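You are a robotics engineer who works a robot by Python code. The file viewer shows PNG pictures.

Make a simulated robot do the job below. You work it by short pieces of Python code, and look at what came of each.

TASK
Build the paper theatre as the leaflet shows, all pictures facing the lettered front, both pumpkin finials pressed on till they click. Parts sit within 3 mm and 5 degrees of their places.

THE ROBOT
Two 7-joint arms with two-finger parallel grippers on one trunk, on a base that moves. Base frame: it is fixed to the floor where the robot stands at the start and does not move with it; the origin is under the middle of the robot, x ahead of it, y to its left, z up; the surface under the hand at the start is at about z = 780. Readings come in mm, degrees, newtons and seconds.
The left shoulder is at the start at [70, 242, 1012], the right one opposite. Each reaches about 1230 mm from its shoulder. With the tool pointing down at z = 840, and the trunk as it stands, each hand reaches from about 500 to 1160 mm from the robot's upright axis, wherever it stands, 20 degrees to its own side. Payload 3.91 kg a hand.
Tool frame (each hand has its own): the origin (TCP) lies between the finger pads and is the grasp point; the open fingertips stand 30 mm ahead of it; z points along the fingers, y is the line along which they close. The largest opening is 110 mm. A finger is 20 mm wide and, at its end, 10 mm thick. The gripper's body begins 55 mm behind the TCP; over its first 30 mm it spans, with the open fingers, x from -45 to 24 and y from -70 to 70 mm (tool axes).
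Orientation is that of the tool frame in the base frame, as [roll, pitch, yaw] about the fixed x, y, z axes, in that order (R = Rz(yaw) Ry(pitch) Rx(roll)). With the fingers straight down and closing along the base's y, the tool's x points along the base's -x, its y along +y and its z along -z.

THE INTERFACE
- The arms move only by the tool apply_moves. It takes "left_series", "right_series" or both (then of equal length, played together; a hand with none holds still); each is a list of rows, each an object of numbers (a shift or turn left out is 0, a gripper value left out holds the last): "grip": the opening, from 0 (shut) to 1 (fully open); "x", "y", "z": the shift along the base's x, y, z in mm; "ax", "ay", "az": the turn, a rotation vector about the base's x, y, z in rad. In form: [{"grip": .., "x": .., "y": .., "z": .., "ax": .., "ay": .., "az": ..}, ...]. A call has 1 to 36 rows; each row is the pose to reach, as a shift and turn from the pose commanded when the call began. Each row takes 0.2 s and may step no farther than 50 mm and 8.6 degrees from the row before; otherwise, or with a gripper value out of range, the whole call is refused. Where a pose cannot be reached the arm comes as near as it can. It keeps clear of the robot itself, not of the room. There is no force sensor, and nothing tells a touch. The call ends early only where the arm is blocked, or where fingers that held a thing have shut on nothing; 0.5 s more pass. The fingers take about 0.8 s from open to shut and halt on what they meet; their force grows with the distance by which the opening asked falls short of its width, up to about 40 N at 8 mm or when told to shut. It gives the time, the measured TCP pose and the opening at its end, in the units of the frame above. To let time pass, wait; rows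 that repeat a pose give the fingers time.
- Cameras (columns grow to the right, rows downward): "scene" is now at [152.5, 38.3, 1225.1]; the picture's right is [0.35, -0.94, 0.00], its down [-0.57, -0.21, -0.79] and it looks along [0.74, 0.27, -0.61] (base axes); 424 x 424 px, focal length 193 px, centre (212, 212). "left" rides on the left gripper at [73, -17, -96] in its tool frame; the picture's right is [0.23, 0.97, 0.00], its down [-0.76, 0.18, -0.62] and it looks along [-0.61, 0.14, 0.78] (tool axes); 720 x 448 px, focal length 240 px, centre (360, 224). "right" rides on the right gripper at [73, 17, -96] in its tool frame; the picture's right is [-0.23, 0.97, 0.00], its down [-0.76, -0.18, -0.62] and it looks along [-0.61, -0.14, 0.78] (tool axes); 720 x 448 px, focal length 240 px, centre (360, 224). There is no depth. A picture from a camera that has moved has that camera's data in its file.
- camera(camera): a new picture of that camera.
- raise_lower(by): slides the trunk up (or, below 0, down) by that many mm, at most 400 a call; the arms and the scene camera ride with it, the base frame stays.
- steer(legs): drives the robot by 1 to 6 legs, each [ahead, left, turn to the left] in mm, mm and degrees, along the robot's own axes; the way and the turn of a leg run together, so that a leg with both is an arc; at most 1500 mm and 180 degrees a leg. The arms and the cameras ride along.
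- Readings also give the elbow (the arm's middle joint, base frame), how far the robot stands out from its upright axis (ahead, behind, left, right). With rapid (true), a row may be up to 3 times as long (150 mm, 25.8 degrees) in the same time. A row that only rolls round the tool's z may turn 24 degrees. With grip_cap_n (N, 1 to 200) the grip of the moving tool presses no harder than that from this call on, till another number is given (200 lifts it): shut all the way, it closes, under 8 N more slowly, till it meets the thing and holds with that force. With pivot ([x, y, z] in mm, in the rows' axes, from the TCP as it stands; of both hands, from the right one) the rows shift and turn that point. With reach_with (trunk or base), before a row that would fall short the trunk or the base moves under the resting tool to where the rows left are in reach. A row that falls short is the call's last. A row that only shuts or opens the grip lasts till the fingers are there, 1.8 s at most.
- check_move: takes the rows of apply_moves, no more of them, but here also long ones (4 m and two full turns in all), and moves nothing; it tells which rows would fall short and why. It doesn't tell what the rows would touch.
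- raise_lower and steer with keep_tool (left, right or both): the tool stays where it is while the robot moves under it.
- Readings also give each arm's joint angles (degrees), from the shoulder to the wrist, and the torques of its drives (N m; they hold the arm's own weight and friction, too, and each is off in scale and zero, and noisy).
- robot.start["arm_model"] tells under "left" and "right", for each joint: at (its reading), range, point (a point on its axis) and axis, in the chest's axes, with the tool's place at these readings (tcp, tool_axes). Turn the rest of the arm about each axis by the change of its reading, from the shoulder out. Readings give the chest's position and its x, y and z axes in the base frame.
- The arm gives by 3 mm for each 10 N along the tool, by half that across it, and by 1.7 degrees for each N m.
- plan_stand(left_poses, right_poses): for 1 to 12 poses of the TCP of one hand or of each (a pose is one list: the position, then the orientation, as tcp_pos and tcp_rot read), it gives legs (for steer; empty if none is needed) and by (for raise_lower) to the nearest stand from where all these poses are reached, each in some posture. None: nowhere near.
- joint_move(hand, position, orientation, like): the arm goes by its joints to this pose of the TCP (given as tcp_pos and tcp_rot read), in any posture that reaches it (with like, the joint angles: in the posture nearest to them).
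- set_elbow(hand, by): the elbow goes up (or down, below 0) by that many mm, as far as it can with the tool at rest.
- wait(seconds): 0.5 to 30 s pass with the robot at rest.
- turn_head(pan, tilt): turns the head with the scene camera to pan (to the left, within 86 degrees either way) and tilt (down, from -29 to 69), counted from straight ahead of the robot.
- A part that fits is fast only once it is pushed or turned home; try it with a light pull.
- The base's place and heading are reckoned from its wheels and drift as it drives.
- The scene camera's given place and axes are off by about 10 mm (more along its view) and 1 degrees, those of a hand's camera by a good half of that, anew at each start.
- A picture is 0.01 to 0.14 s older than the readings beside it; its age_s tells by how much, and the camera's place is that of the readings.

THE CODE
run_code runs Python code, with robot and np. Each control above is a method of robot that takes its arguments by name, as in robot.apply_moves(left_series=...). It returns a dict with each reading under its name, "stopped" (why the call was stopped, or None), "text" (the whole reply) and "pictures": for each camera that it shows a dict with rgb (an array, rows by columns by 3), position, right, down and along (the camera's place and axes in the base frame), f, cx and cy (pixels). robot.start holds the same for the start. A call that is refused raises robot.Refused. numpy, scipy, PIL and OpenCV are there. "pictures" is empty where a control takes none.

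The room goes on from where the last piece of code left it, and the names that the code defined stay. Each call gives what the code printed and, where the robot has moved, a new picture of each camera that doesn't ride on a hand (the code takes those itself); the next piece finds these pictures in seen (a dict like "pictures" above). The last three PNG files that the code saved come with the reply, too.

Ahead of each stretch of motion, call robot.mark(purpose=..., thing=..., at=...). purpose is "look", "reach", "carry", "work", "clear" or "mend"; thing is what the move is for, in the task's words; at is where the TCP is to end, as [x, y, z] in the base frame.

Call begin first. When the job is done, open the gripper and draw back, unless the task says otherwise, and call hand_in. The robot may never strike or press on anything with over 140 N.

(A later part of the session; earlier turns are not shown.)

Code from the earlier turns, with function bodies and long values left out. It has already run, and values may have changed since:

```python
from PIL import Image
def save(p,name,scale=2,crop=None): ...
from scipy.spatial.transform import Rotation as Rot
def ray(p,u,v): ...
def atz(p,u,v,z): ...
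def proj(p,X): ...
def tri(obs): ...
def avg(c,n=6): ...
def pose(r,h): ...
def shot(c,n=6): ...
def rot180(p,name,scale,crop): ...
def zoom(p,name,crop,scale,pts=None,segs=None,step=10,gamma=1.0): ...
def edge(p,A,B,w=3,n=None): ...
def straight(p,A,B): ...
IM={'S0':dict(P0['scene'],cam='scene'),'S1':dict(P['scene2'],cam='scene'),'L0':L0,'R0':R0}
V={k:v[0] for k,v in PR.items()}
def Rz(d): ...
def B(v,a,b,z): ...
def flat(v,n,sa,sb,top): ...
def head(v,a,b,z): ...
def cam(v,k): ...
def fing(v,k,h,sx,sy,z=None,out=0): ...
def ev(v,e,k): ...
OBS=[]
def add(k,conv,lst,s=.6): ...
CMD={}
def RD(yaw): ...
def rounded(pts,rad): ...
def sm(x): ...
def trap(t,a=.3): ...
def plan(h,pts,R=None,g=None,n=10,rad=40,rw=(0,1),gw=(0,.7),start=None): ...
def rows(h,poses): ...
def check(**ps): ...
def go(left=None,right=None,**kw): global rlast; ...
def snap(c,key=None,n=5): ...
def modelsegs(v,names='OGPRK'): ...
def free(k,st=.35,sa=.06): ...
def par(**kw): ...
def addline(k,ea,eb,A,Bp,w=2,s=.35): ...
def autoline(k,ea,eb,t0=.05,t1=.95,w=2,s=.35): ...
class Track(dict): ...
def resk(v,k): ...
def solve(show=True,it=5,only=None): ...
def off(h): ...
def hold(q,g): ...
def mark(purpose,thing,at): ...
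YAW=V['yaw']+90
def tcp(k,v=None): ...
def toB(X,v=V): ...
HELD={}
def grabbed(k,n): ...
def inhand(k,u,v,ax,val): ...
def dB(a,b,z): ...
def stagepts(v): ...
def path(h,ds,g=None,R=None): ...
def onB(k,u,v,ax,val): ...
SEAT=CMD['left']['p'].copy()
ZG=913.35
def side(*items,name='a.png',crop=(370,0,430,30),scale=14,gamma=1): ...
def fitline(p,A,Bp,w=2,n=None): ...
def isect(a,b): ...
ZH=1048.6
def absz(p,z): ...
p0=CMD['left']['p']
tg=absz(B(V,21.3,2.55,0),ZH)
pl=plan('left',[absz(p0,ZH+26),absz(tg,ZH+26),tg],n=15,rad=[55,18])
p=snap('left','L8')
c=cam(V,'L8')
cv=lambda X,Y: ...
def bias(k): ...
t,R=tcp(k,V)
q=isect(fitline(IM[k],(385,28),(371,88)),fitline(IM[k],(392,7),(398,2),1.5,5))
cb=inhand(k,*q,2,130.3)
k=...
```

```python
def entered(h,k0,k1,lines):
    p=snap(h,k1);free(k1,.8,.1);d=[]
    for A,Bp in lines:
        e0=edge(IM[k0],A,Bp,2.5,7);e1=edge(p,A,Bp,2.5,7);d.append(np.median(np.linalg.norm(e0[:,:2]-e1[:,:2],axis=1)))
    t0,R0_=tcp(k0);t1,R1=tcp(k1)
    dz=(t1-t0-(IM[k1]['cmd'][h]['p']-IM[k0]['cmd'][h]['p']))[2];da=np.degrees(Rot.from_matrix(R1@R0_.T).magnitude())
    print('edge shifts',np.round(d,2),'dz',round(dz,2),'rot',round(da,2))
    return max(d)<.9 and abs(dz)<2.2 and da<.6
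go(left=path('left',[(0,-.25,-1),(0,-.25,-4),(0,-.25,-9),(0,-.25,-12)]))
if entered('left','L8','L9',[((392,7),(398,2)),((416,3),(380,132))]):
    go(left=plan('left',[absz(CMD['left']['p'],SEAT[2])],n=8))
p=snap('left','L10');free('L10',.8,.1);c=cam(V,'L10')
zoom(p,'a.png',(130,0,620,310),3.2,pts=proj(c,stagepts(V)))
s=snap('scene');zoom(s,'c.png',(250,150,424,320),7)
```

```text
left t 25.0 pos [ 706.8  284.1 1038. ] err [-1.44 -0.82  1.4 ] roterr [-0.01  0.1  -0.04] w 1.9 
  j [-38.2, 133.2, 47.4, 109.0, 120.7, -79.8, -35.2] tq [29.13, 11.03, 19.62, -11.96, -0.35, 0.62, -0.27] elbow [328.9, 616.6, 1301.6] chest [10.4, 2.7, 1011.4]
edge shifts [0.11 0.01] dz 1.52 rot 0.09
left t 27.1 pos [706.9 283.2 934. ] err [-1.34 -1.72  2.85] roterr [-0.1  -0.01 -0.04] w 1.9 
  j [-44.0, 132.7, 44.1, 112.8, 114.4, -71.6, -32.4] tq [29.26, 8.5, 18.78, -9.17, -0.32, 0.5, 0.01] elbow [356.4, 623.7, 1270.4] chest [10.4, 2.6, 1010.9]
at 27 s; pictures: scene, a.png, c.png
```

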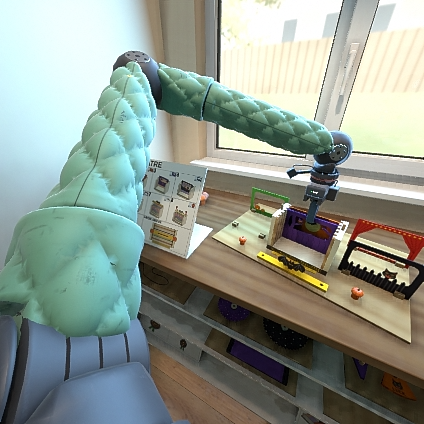

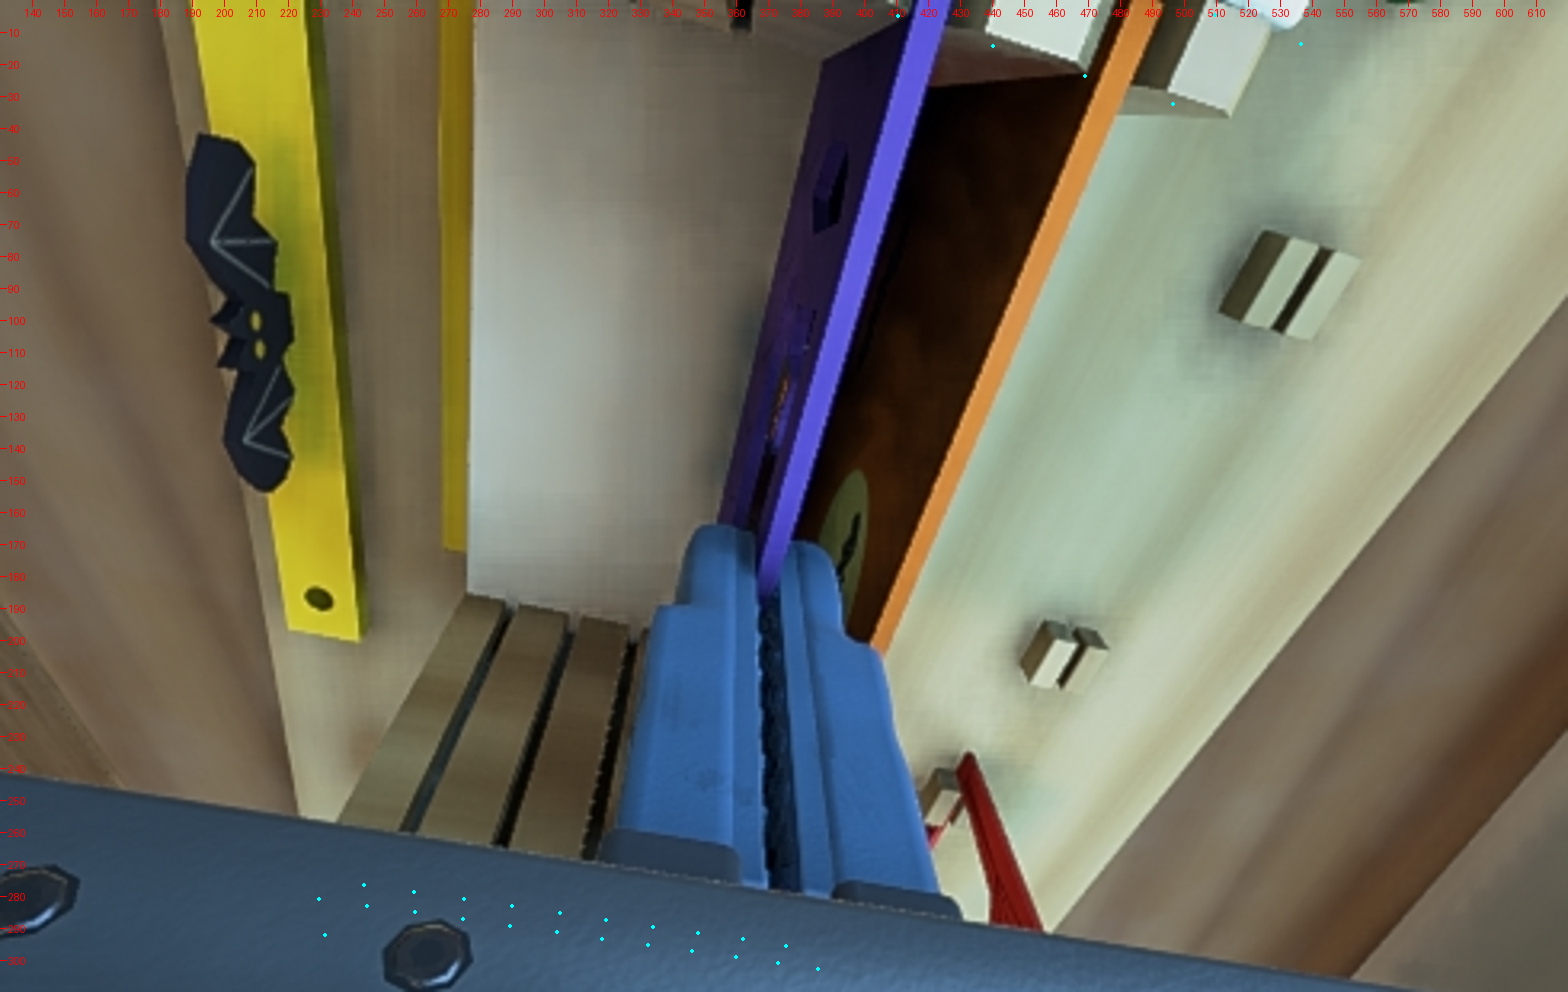

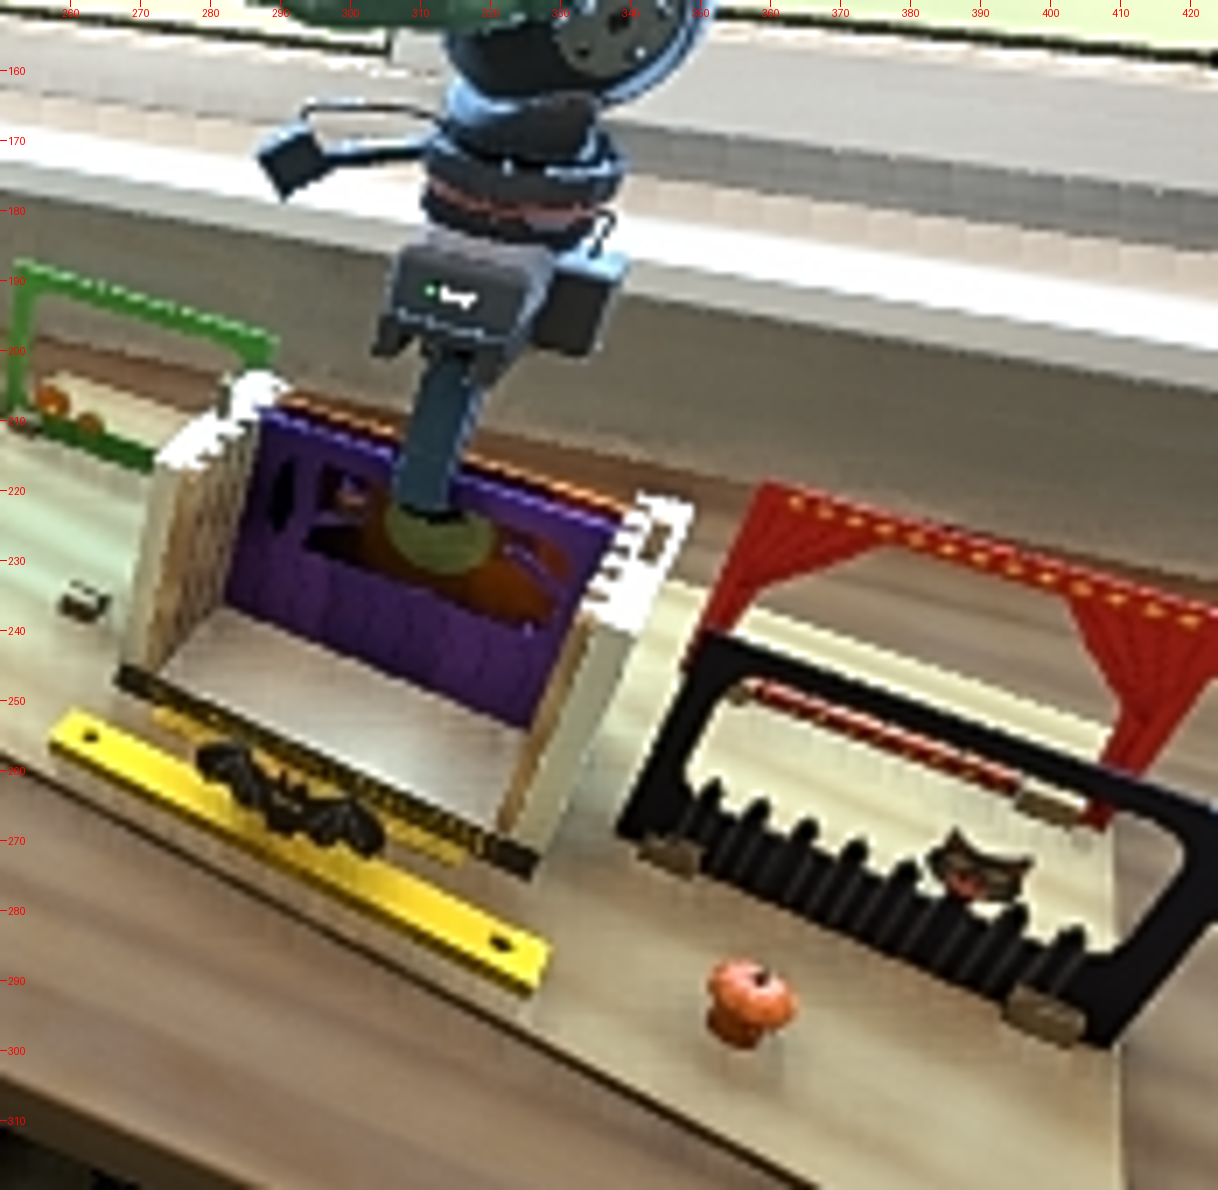

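```python
p0=CMD['left']['p'];tgG=absz(B(V,V['Ga']+.9,V['Gb']+3.2,0),ZG)
mark('clear','purple owl flat',tgG+[0,0,40])
go(left=hold([CMD['left']],12.6/110))
pl=plan('left',[p0+dB(-2,0,62),absz(tgG,p0[2]+58),tgG+[0,0,40]],g=.18,n=12,rad=[38,30],gw=(.4,.8))
for q in pl: print((toB(q['p'])-[0,0,27]).round(),end=' ')
go(left=pl)
p=snap('left','L11');free('L11',.8,.1);c=cam(V,'L11')
zoom(p,'a.png',(0,0,720,330),2.2,segs=[proj(c,q) for q in modelsegs(V,'G')],step=20)
topK=flat(V,'K',0,0,1);print(topK)
plR=plan('right',[topK+dB(0,5,140),topK+dB(0,5,58)],RD(YAW),g=.22,n=13,rad=60,rw=(0,.95))
check(right=plR)
check(right=plR+[dict(p=x,R=RD(YAW),g=.2) for x in (topK+[0,0,15],topK+[0,0,185],B(V,0,5,297),B(V,0,5,147),B(V,141,-195,200),B(V,141,-195,127),B(V,141,-195,297),B(V,-40,5,297),B(V,-40,5,147),B(V,-40,5,197),B(V,-105,-6,197),B(V,-105,-6,31),B(V,-80,-171,40))])
```

```text
left t 28.0 pos [706.  283.7 931.8] err [-2.24 -1.22  0.65] roterr [-0.34  0.25 -0.24] w 12.9 
  j [-44.0, 132.6, 44.1, 112.8, 114.5, -71.6, -32.5] tq [29.35, 9.58, 17.69, -9.02, -0.12, 0.59, -0.14] elbow [359.5, 625.4, 1270.6] chest [10.5, 2.7, 1010.9]
[ 21.   2. 124.] [ 21.   2. 139.] [ 22.   6. 164.] [ 36.  30. 180.] [ 55.  60. 180.] [ 75.  91. 179.] [ 94. 121. 179.] [113. 152. 178.] [131. 181. 176.] [140. 197. 161.] [142. 198. 146.] [142. 198. 141.] left t 30.9 pos [798.6 495.1 954.3] err [-0.09 -1.28  0.95] roterr [-0.42  0.14 -0.24] w 19.9 
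  j [-45.8, 124.6, 42.3, 92.6, 113.2, -80.2, -56.7] tq [29.76, 13.3, 20.35, -9.95, -0.23, 0.36, -0.24] elbow [322.8, 672.3, 1224.2] chest [10.3, 1.9, 1011.8]
[714.36421446  85.21078168 898.26246212]
every row is in reach
every row is in reach
at 31 s; pictures: scene, a.png
```

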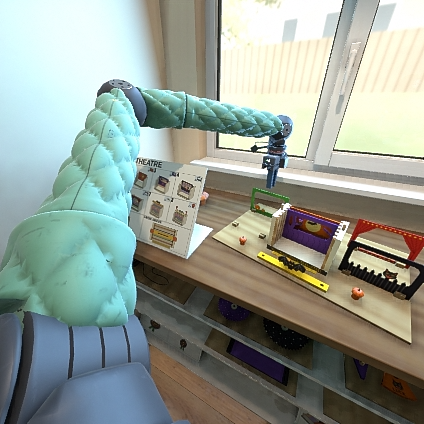

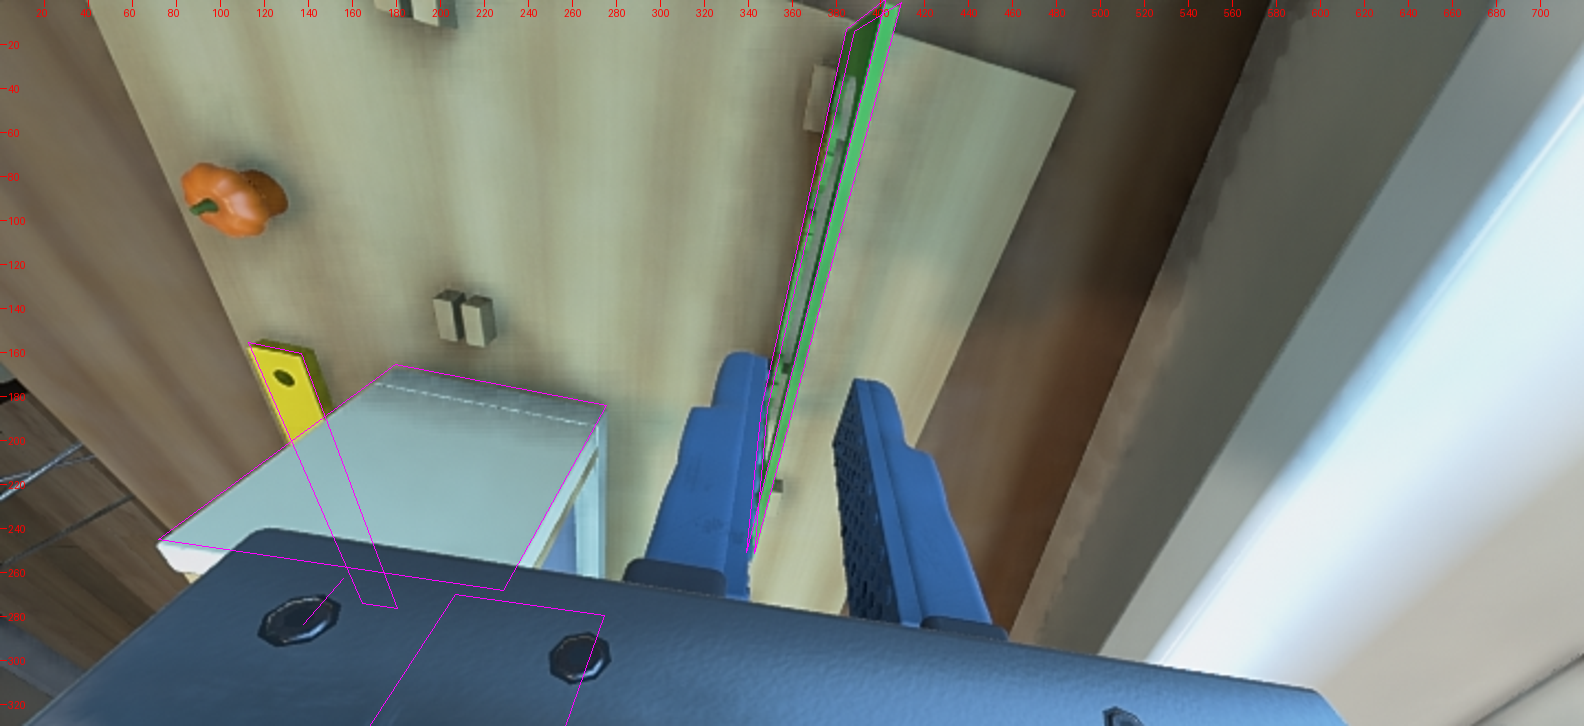

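```python
mark('reach','black cat flat',topK+[0,0,16])
go(right=plR)
p=snap('right','R1');free('R1',.8,.1);c=cam(V,'R1')
zoom(p,'a.png',(0,0,720,330),2.2,segs=[proj(c,q) for q in modelsegs(V,'KR')[:4]],step=20)
zoom(p,'b.png',(220,0,460,260),5.5,gamma=.7)
zoom(p,'c.png',(420,0,700,270),5)
```

```text
right t 34.4 pos [712.5  91.3 956.3] err [-1.14  1.14  0.04] roterr [-0.2  -0.03  0.46] w 24.5 
  j [105.7, 20.3, -93.7, 99.9, -75.8, 89.3, -19.6] tq [51.17, 1.42, 18.21, -3.67, 0.1, -0.36, -0.09] elbow [567.9, -395.2, 1149.9] chest [10.3, 4.6, 1011.6]
at 34 s; pictures: scene, a.png, b.png, c.png
```

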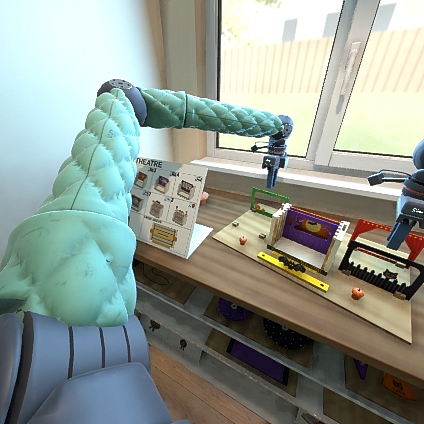

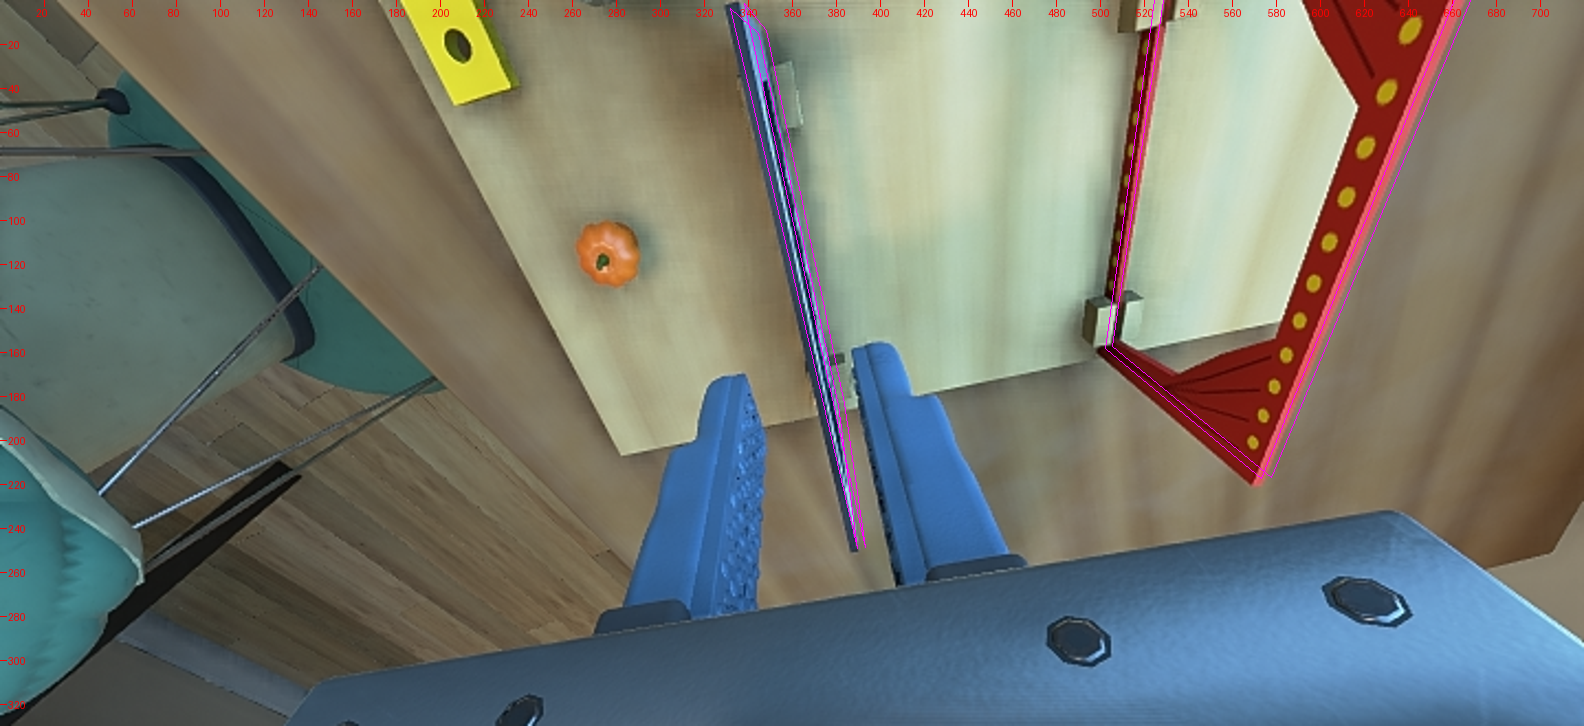

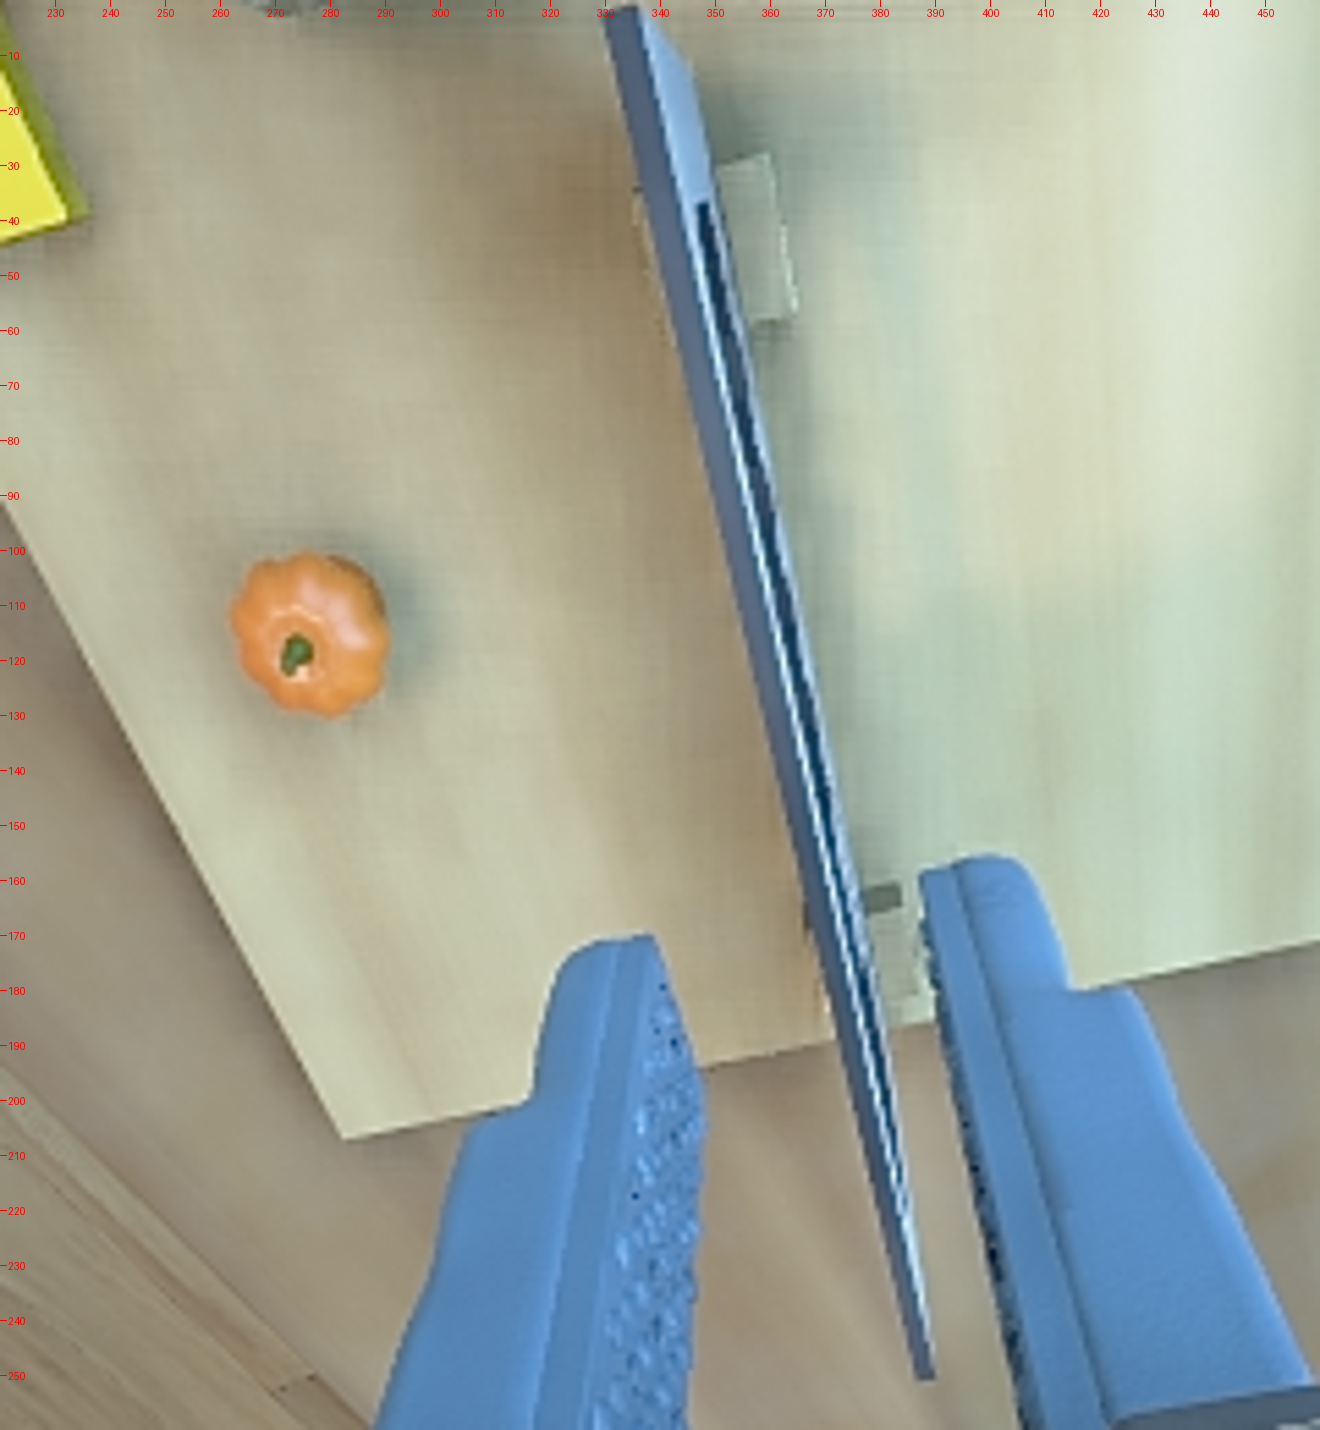

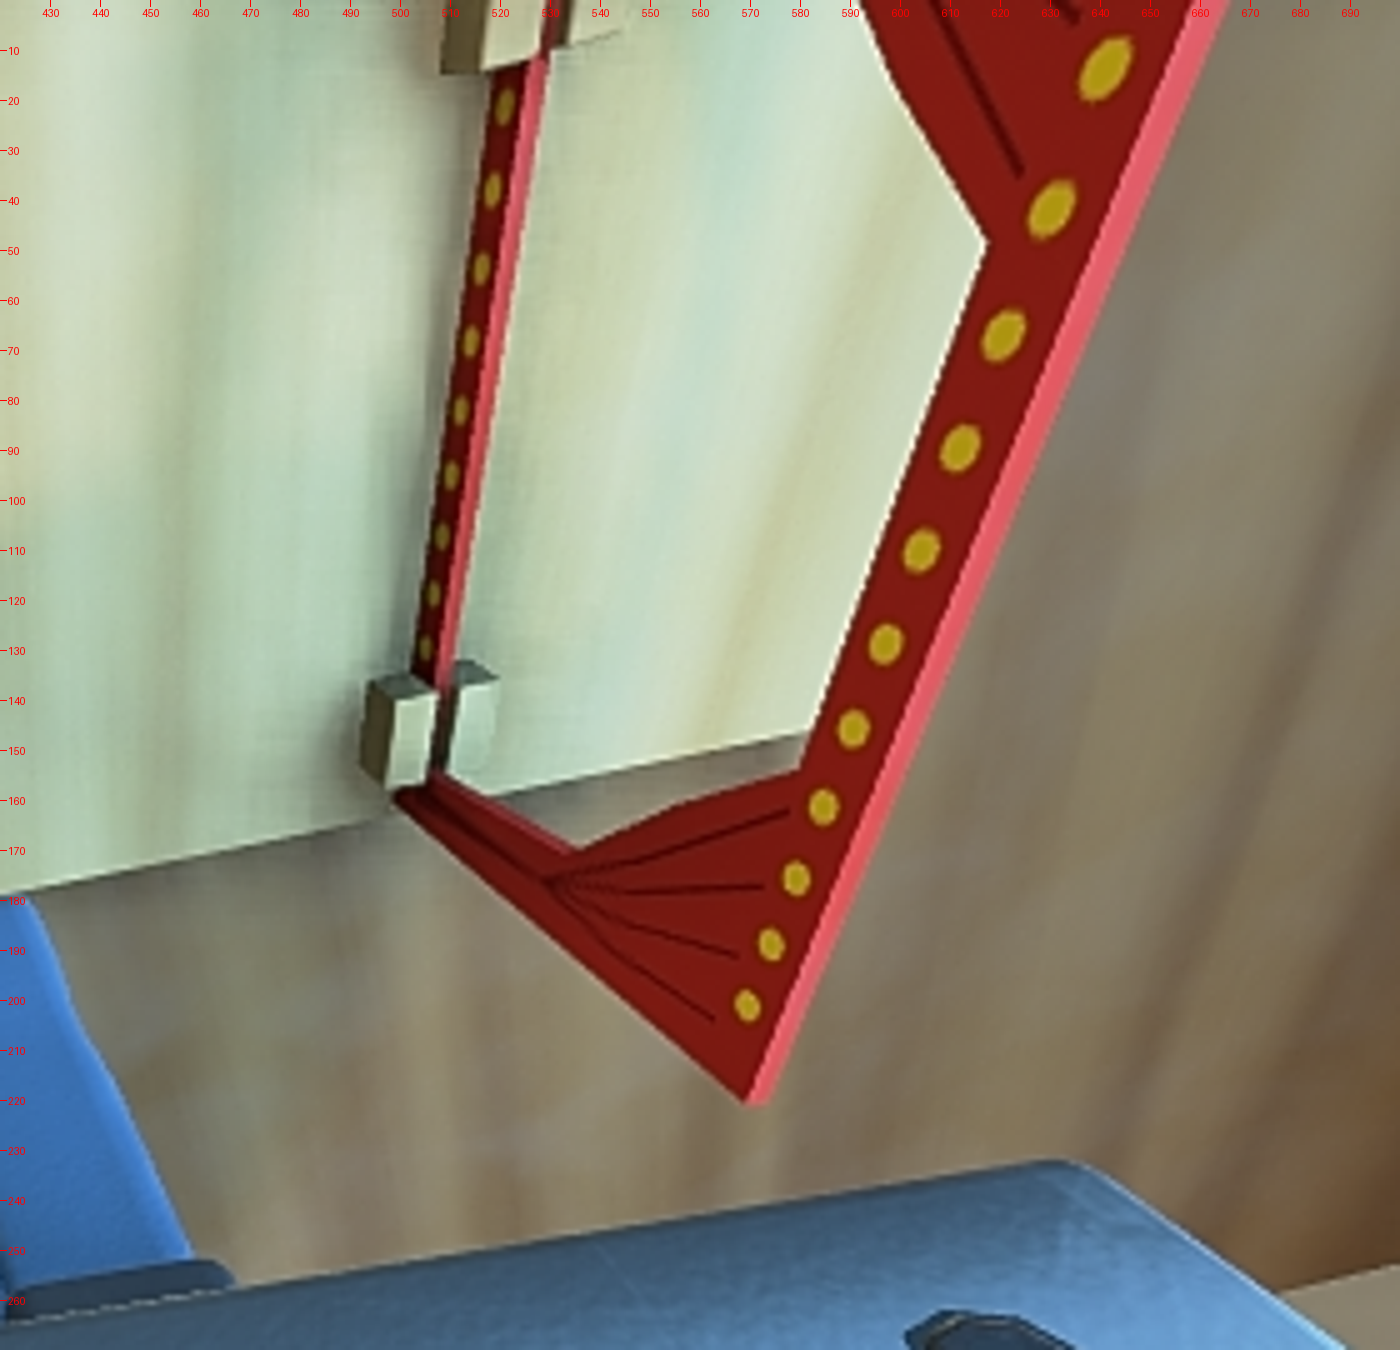

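```python
free('R1',1.2,.15);free('R0',1.2,.15)
add('R1',lambda X,Y:(220+X/5.5,Y/5.5),[("F('K',-1,1,1)",602,12),("F('K',1,1,1)",636,2),("F('K',1,1,0)",691,66),("F('K',0,-1,1)",925,1381),("B(ba0,bb0,0)",343,1141),("B(pRa,pRb,pz)",310,635),("H(HW,-HL,HT)",69,220),("H(HW,-HL,0)",91,213),("T('right',1,-1)",653,934),("T('right',-1,-1)",708,1082),("T('right',1,1)",918,873)],.45)
add('R1',lambda X,Y:(420+X/5,Y/5),[("F('R',-1,-1,0)",391,801),("F('R',-1,-1,1)",748,1105),("F('R',1,-1,1)",767,1103)],.45)
add('R1',lambda X,Y:(X/2.2,Y/2.2),[("H(0,-PB,HT)",457.5,46),("H(-HW,-HL,HT)",454,105)],.6)
addline('R1',"B(ba0,-100,0)","B(ba0,bb0,0)",(176,6),(281,204),3)
addline('R1',"B(ba0,bb0,0)","B(100,bb0,0)",(428,177.5),(490,164.8),2)
addline('R1',"F('R',1,-1,1)","F('R',1,1,1)",(575,216),(664,3),2)
addline('R1',"F('K',-1,-1,1)","F('K',-1,1,1)",(331,8),(385,246),2)
solve(only=['R','K','right','X','Y','Z','yaw','F','H','p'])
bias('R1')
t,R=tcp('R1',V)
for sb in(-1,0,1): print((R.T@(flat(V,'K',0,sb,1)-t)).round(2),(R.T@(flat(V,'K',0,sb,0)-t)).round(2))
print('red bar',onB('R1',420+900/5,480/5,0,V['Ra']-1.5))
```

```text
right_tx=-4.88±0.9 right_rx=-0.20±0.1 right_ty=4.71±1.1 right_ry=0.20±0.1 right_tz=12.02±1.3 right_rz=0.50±0.1 right_f=0.15±0.4 X=687.21±0.3 Y=279.44±0.3 Z=785.77±1.2 yaw=8.32±0.1 FW=162.41±0.3 FH=112.98±0.4 FT=3.02±0.1 Fz=0.13±0.4 Ha=-105.17±0.2 Hb=-6.44±0.2 Hy=-0.01±0.1 HL=103.13±0.2 HW=11.97±0.1 HT=9.33±0.4 pLa=-90.16±0.4 pLb=170.74±0.5 pRa=-80.07±0.5 pRb=-170.14±0.5 pz=20.08±0.9 Ra=140.67±0.5 Rb=-195.52±0.3 Ry=0.14±0.2 Rl=1.59±0.2 Ka=0.06±0.4 Kb=-195.36±0.3 Ky=0.06±0.1 Kl=-0.30±0.2 R0_dx=0.56±0.9 R0_ax=-0.07±0.1 R0_dy=-1.16±0.9 R0_ay=0.11±0.1 R0_dz=1.07±0.9 R0_az=-0.11±0.1 RI=75.10±0.1 pit=20.07±0.1 FUN=4.97±0.1 R1_dx=0.85±0.9 R1_ax=-0.11±0.1 R1_dy=0.48±0.9 R1_ay=-0.11±0.1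 R1_dz=-1.08±0.9 R1_az=0.09±0.1
  out L0 B(-SD,SW,0) [ 1.4 -0.8]
  out R1 T('right',-1,-1) [-0.3  2.2]
  out S0 F('O',-1,-1,0) [1.4 0.5]
rms 0.5588142044652616
R1 vis-cmd [-0.3  1.4 -0.8] [-0.46 -0.04  0.33]
[-86.39   0.52  57.31] [-85.48   1.04 170.3 ]
[-5.19  0.94 56.65] [ -4.27   1.46 169.64]
[76.02  1.35 56.  ] [ 76.93   1.87 168.99]
red bar [ 139.17 -187.56  103.94]
at 34 s; pictures: none, as the robot has not moved
```

```python
OBS[:]=[o for o in OBS if not(o[0]=='R1' and o[1]=="T('right',-1,-1)")]
RR=RD(YAW-.3)
pl=plan('right',[CMD['right']['p']+dB(1,0,-39.6)],RR,g=.16,n=5,gw=(0,1))
go(right=pl+hold(pl,0),grip_cap_n=25)
p=snap('right','R2');free('R2',1.2,.15);c=cam(V,'R2')
zoom(p,'a.png',(0,0,720,330),2.2,segs=[proj(c,q) for q in modelsegs(V,'KR')[:4]],step=20)
zoom(p,'b.png',(305,0,385,50),16,gamma=.7,step=5)
print(toB(CMD['right']['p']))
```

```text
right t 37.1 pos [713.6  90.4 917.7] err [-1.03  0.1   1.04] roterr [-0.37 -0.25  0.26] w 1.7 
  j [103.5, 20.5, -95.0, 100.9, -78.4, 87.3, -18.6] tq [51.54, 0.17, 18.03, -4.84, 0.59, -0.42, 0.1] elbow [577.8, -397.7, 1129.0] chest [10.4, 4.6, 1011.6]
[  -0.23218062 -191.11794992  130.89035022]
at 37 s; pictures: scene, a.png, b.png
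```

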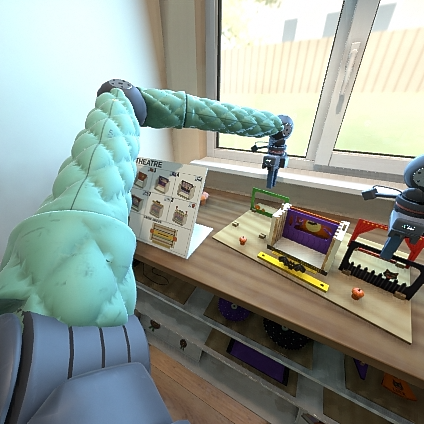

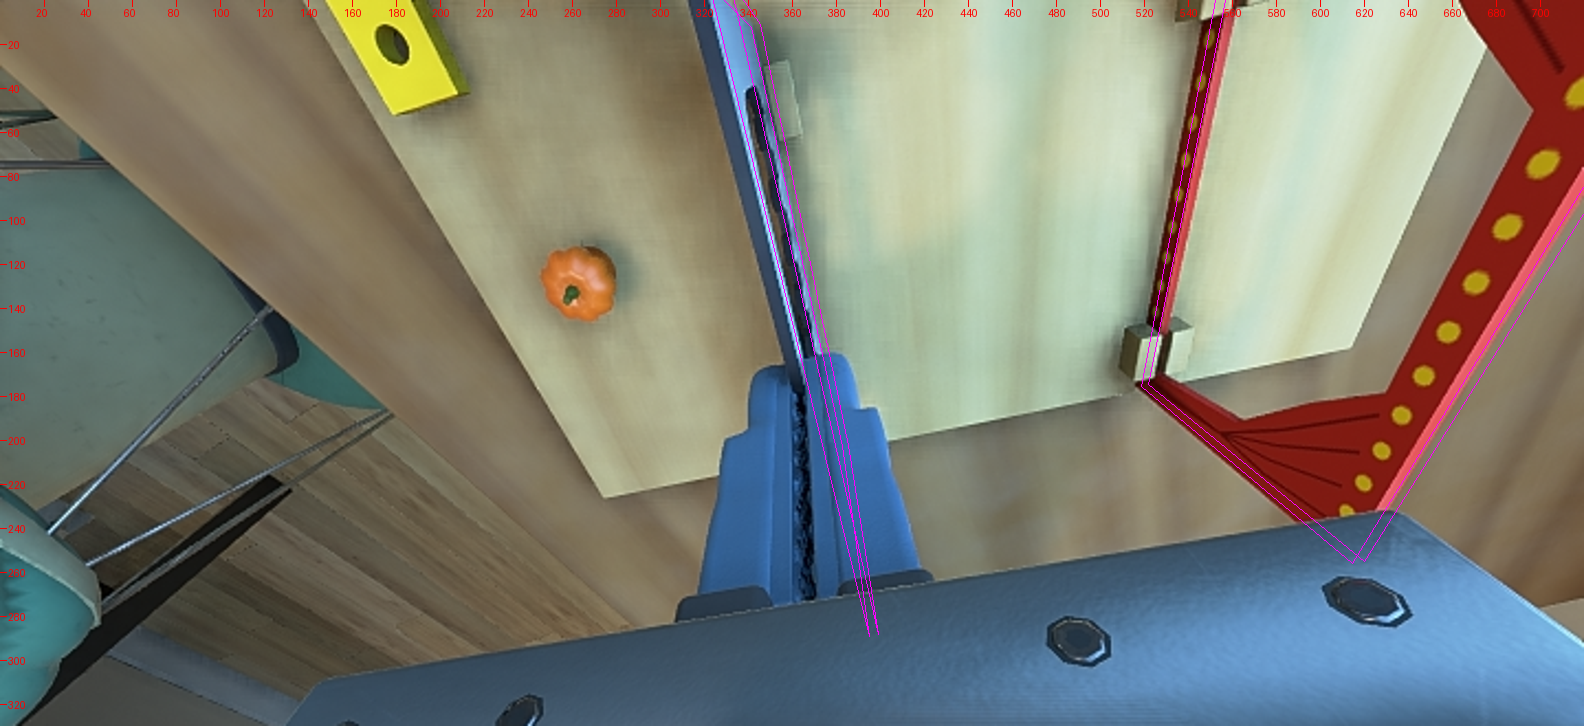

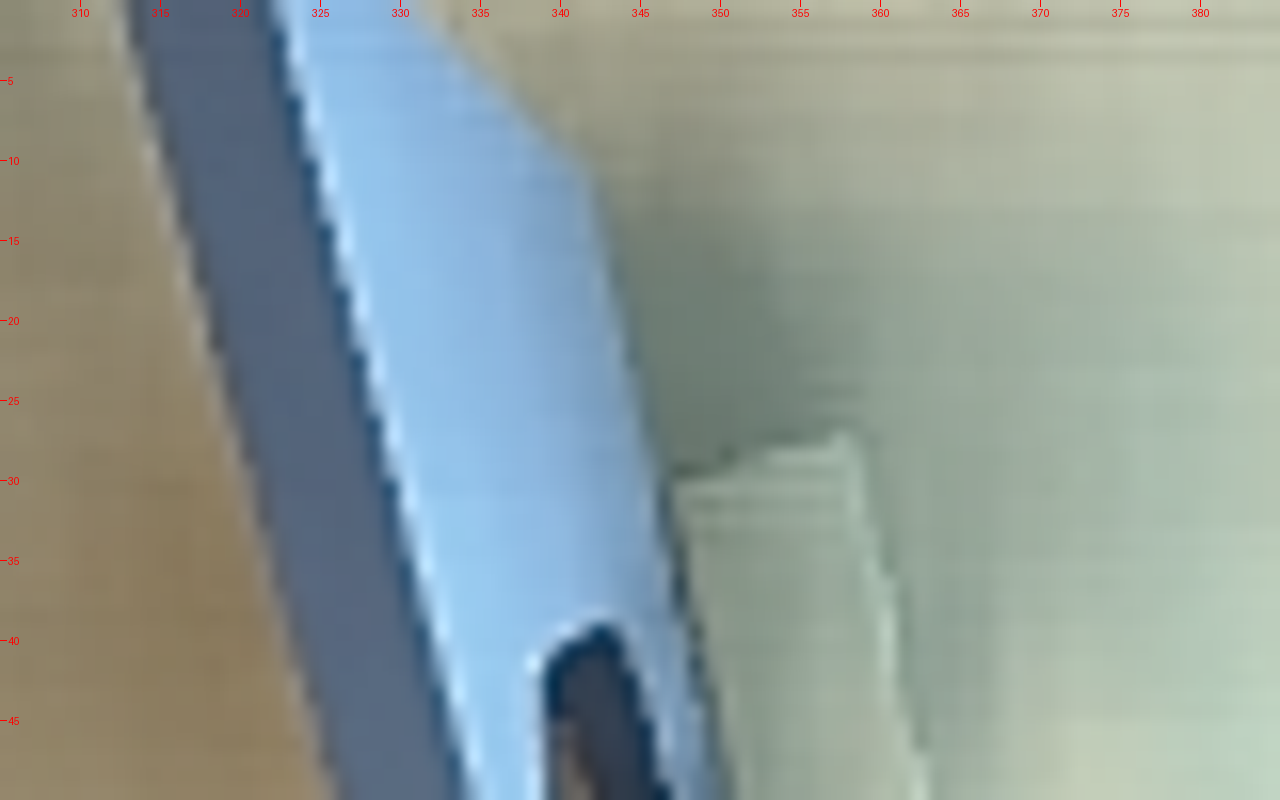

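```python
add('R2',lambda X,Y:(X/2.2,Y/2.2),[("H(0,-PB,HT)",393.5,44.5),("H(-HW,-HL,HT)",393,115.5),("B(ba0,bb0,0)",604,498),("B(ba1,bb0,0)",1351,348.5),("B(pRa,pRb,pz)",578,284),("F('R',-1,-1,0)",1135,386)],.5)
addline('R2',"B(ba0,-100,0)","B(ba0,bb0,0)",(141,6),(272,222),3)
addline('R2',"B(ba0,bb0,0)","B(100,bb0,0)",(410,199),(500,181.5),2)
addline('R2',"B(ba1,bb0,0)","B(ba1,0,0)",(616,154),(670,35),3)
solve(only=['R','K','right','X','Y','Z','yaw','F'])
bias('R1');bias('R2')
grabbed('R2','K')
q=isect(fitline(IM['R2'],(342.3,13),(346,28),1.5),fitline(IM['R2'],(332.5,2),(339,8),1.5,5));print(q,inhand('R2',*q,2,HELD['K'][1,0][2]))
for A,Bp in(((313.5,3),(354,160)),((323,3),(361,160))):
    e=edge(IM['R2'],A,Bp,2,4);print([inhand('R2',q[0],q[1],2,HELD['K'][1,1][2]+.3)[:2].round(2) for q in e])
```

```text
right_tx=-4.04±0.8 right_rx=-0.23±0.1 right_ty=4.63±0.9 right_ry=0.23±0.1 right_tz=12.12±1.2 right_rz=0.49±0.1 right_f=0.15±0.3 X=687.20±0.3 Y=279.56±0.3 Z=785.61±1.2 yaw=8.32±0.1 FW=162.40±0.3 FH=112.88±0.4 FT=3.01±0.1 Fz=0.20±0.3 Ra=140.57±0.4 Rb=-195.52±0.3 Ry=0.13±0.2 Rl=1.62±0.2 Ka=0.07±0.4 Kb=-195.32±0.3 Ky=0.04±0.1 Kl=-0.29±0.2 R0_dx=0.33±0.7 R0_ax=-0.08±0.1 R0_dy=-1.95±0.8 R0_ay=0.14±0.1 R0_dz=1.22±0.8 R0_az=-0.14±0.1 RI=75.07±0.1 FUN=4.97±0.1 R1_dx=0.10±0.8 R1_ax=-0.10±0.1 R1_dy=0.74±0.7 R1_ay=-0.08±0.1 R1_dz=-1.23±0.7 R1_az=0.04±0.1 R2_dx=1.59±0.8 R2_ax=-0.05±0.1 R2_dy=-0.39±0.8 R2_ay=-0.04±0.1 R2_dz=-0.00±0.7 R2_az=0.08±0.1
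  out L0 B(-SD,SW,0) [ 1.4 -0.8]
  out S0 F('O',-1,-1,0) [1.4 0.5]
rms 0.5028920880942143
R1 vis-cmd [-1.1  1.8 -0.9] [-0.44 -0.01  0.28]
R2 vis-cmd [-1.5  1.1  0.3] [-0.3  -0.13  0.19]
-1 0 [-85.66   1.72 131.6 ]
-1 1 [-86.26   1.41  18.72]
1 0 [ 76.74   1.34 130.73]
1 1 [76.14  1.03 17.85]
[341.68524301  11.36243362] [ 75.89384329   2.55547981 130.73040762]
[array([73.46, -1.92]), array([58.94, -1.91]), array([40.75, -1.83]), array([17.33, -1.7 ])]
[array([72.74,  1.2 ]), array([58.2 ,  1.23]), array([40.  ,  1.27]), array([16.55,  1.33])]
at 37 s; pictures: none, as the robot has not moved
```

```python
p0=CMD['right']['p'];ZGR=p0[2];tg=absz(B(V,1.5,4.3,0),ZGR+135.6)
pl=plan('right',[absz(p0,ZGR+182),absz(tg,ZGR+182),tg],n=19,rad=[30,17])
for q in pl: print((toB(q['p'])-[0,0,131]).round(),end=' ')
mark('carry','black cat flat',absz(tg,ZGR+18))
go(right=pl)
p=snap('right','R3');free('R3',1.2,.15);c=cam(V,'R3')
zoom(p,'a.png',(230,0,500,260),5.5,pts=proj(c,stagepts(V)))
zoom(p,'b.png',(305,0,385,40),18,pts=proj(c,stagepts(V)),step=5)
```

```text
[  -0. -191.    3.] [  -0. -191.   11.] [  -0. -191.   24.] [  -0. -191.   43.] [  -0. -191.   67.] [  -0. -191.   96.] [  -0. -191.  127.] [  -0. -191.  157.] [  -0. -174.  180.] [   0. -144.  182.] [   0. -113.  182.] [  1. -82. 182.] [  1. -52. 182.] [  1. -23. 182.] [  1.   0. 178.] [  1.   4. 160.] [  1.   4. 146.] [  1.   4. 138.] [  1.   4. 136.] right t 41.2 pos [ 686.2  284.6 1054. ] err [-1.86  0.57  1.74] roterr [-0.04  0.3   0.26] w 1.8 
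  j [111.3, 0.5, -89.7, 82.1, -69.2, 93.0, -16.0] tq [50.66, 7.07, 17.25, -6.92, 0.18, -0.46, -0.17] elbow [576.8, -209.3, 1207.7] chest [9.6, 5.1, 1011.4]
at 41 s; pictures: scene, a.png, b.png
```

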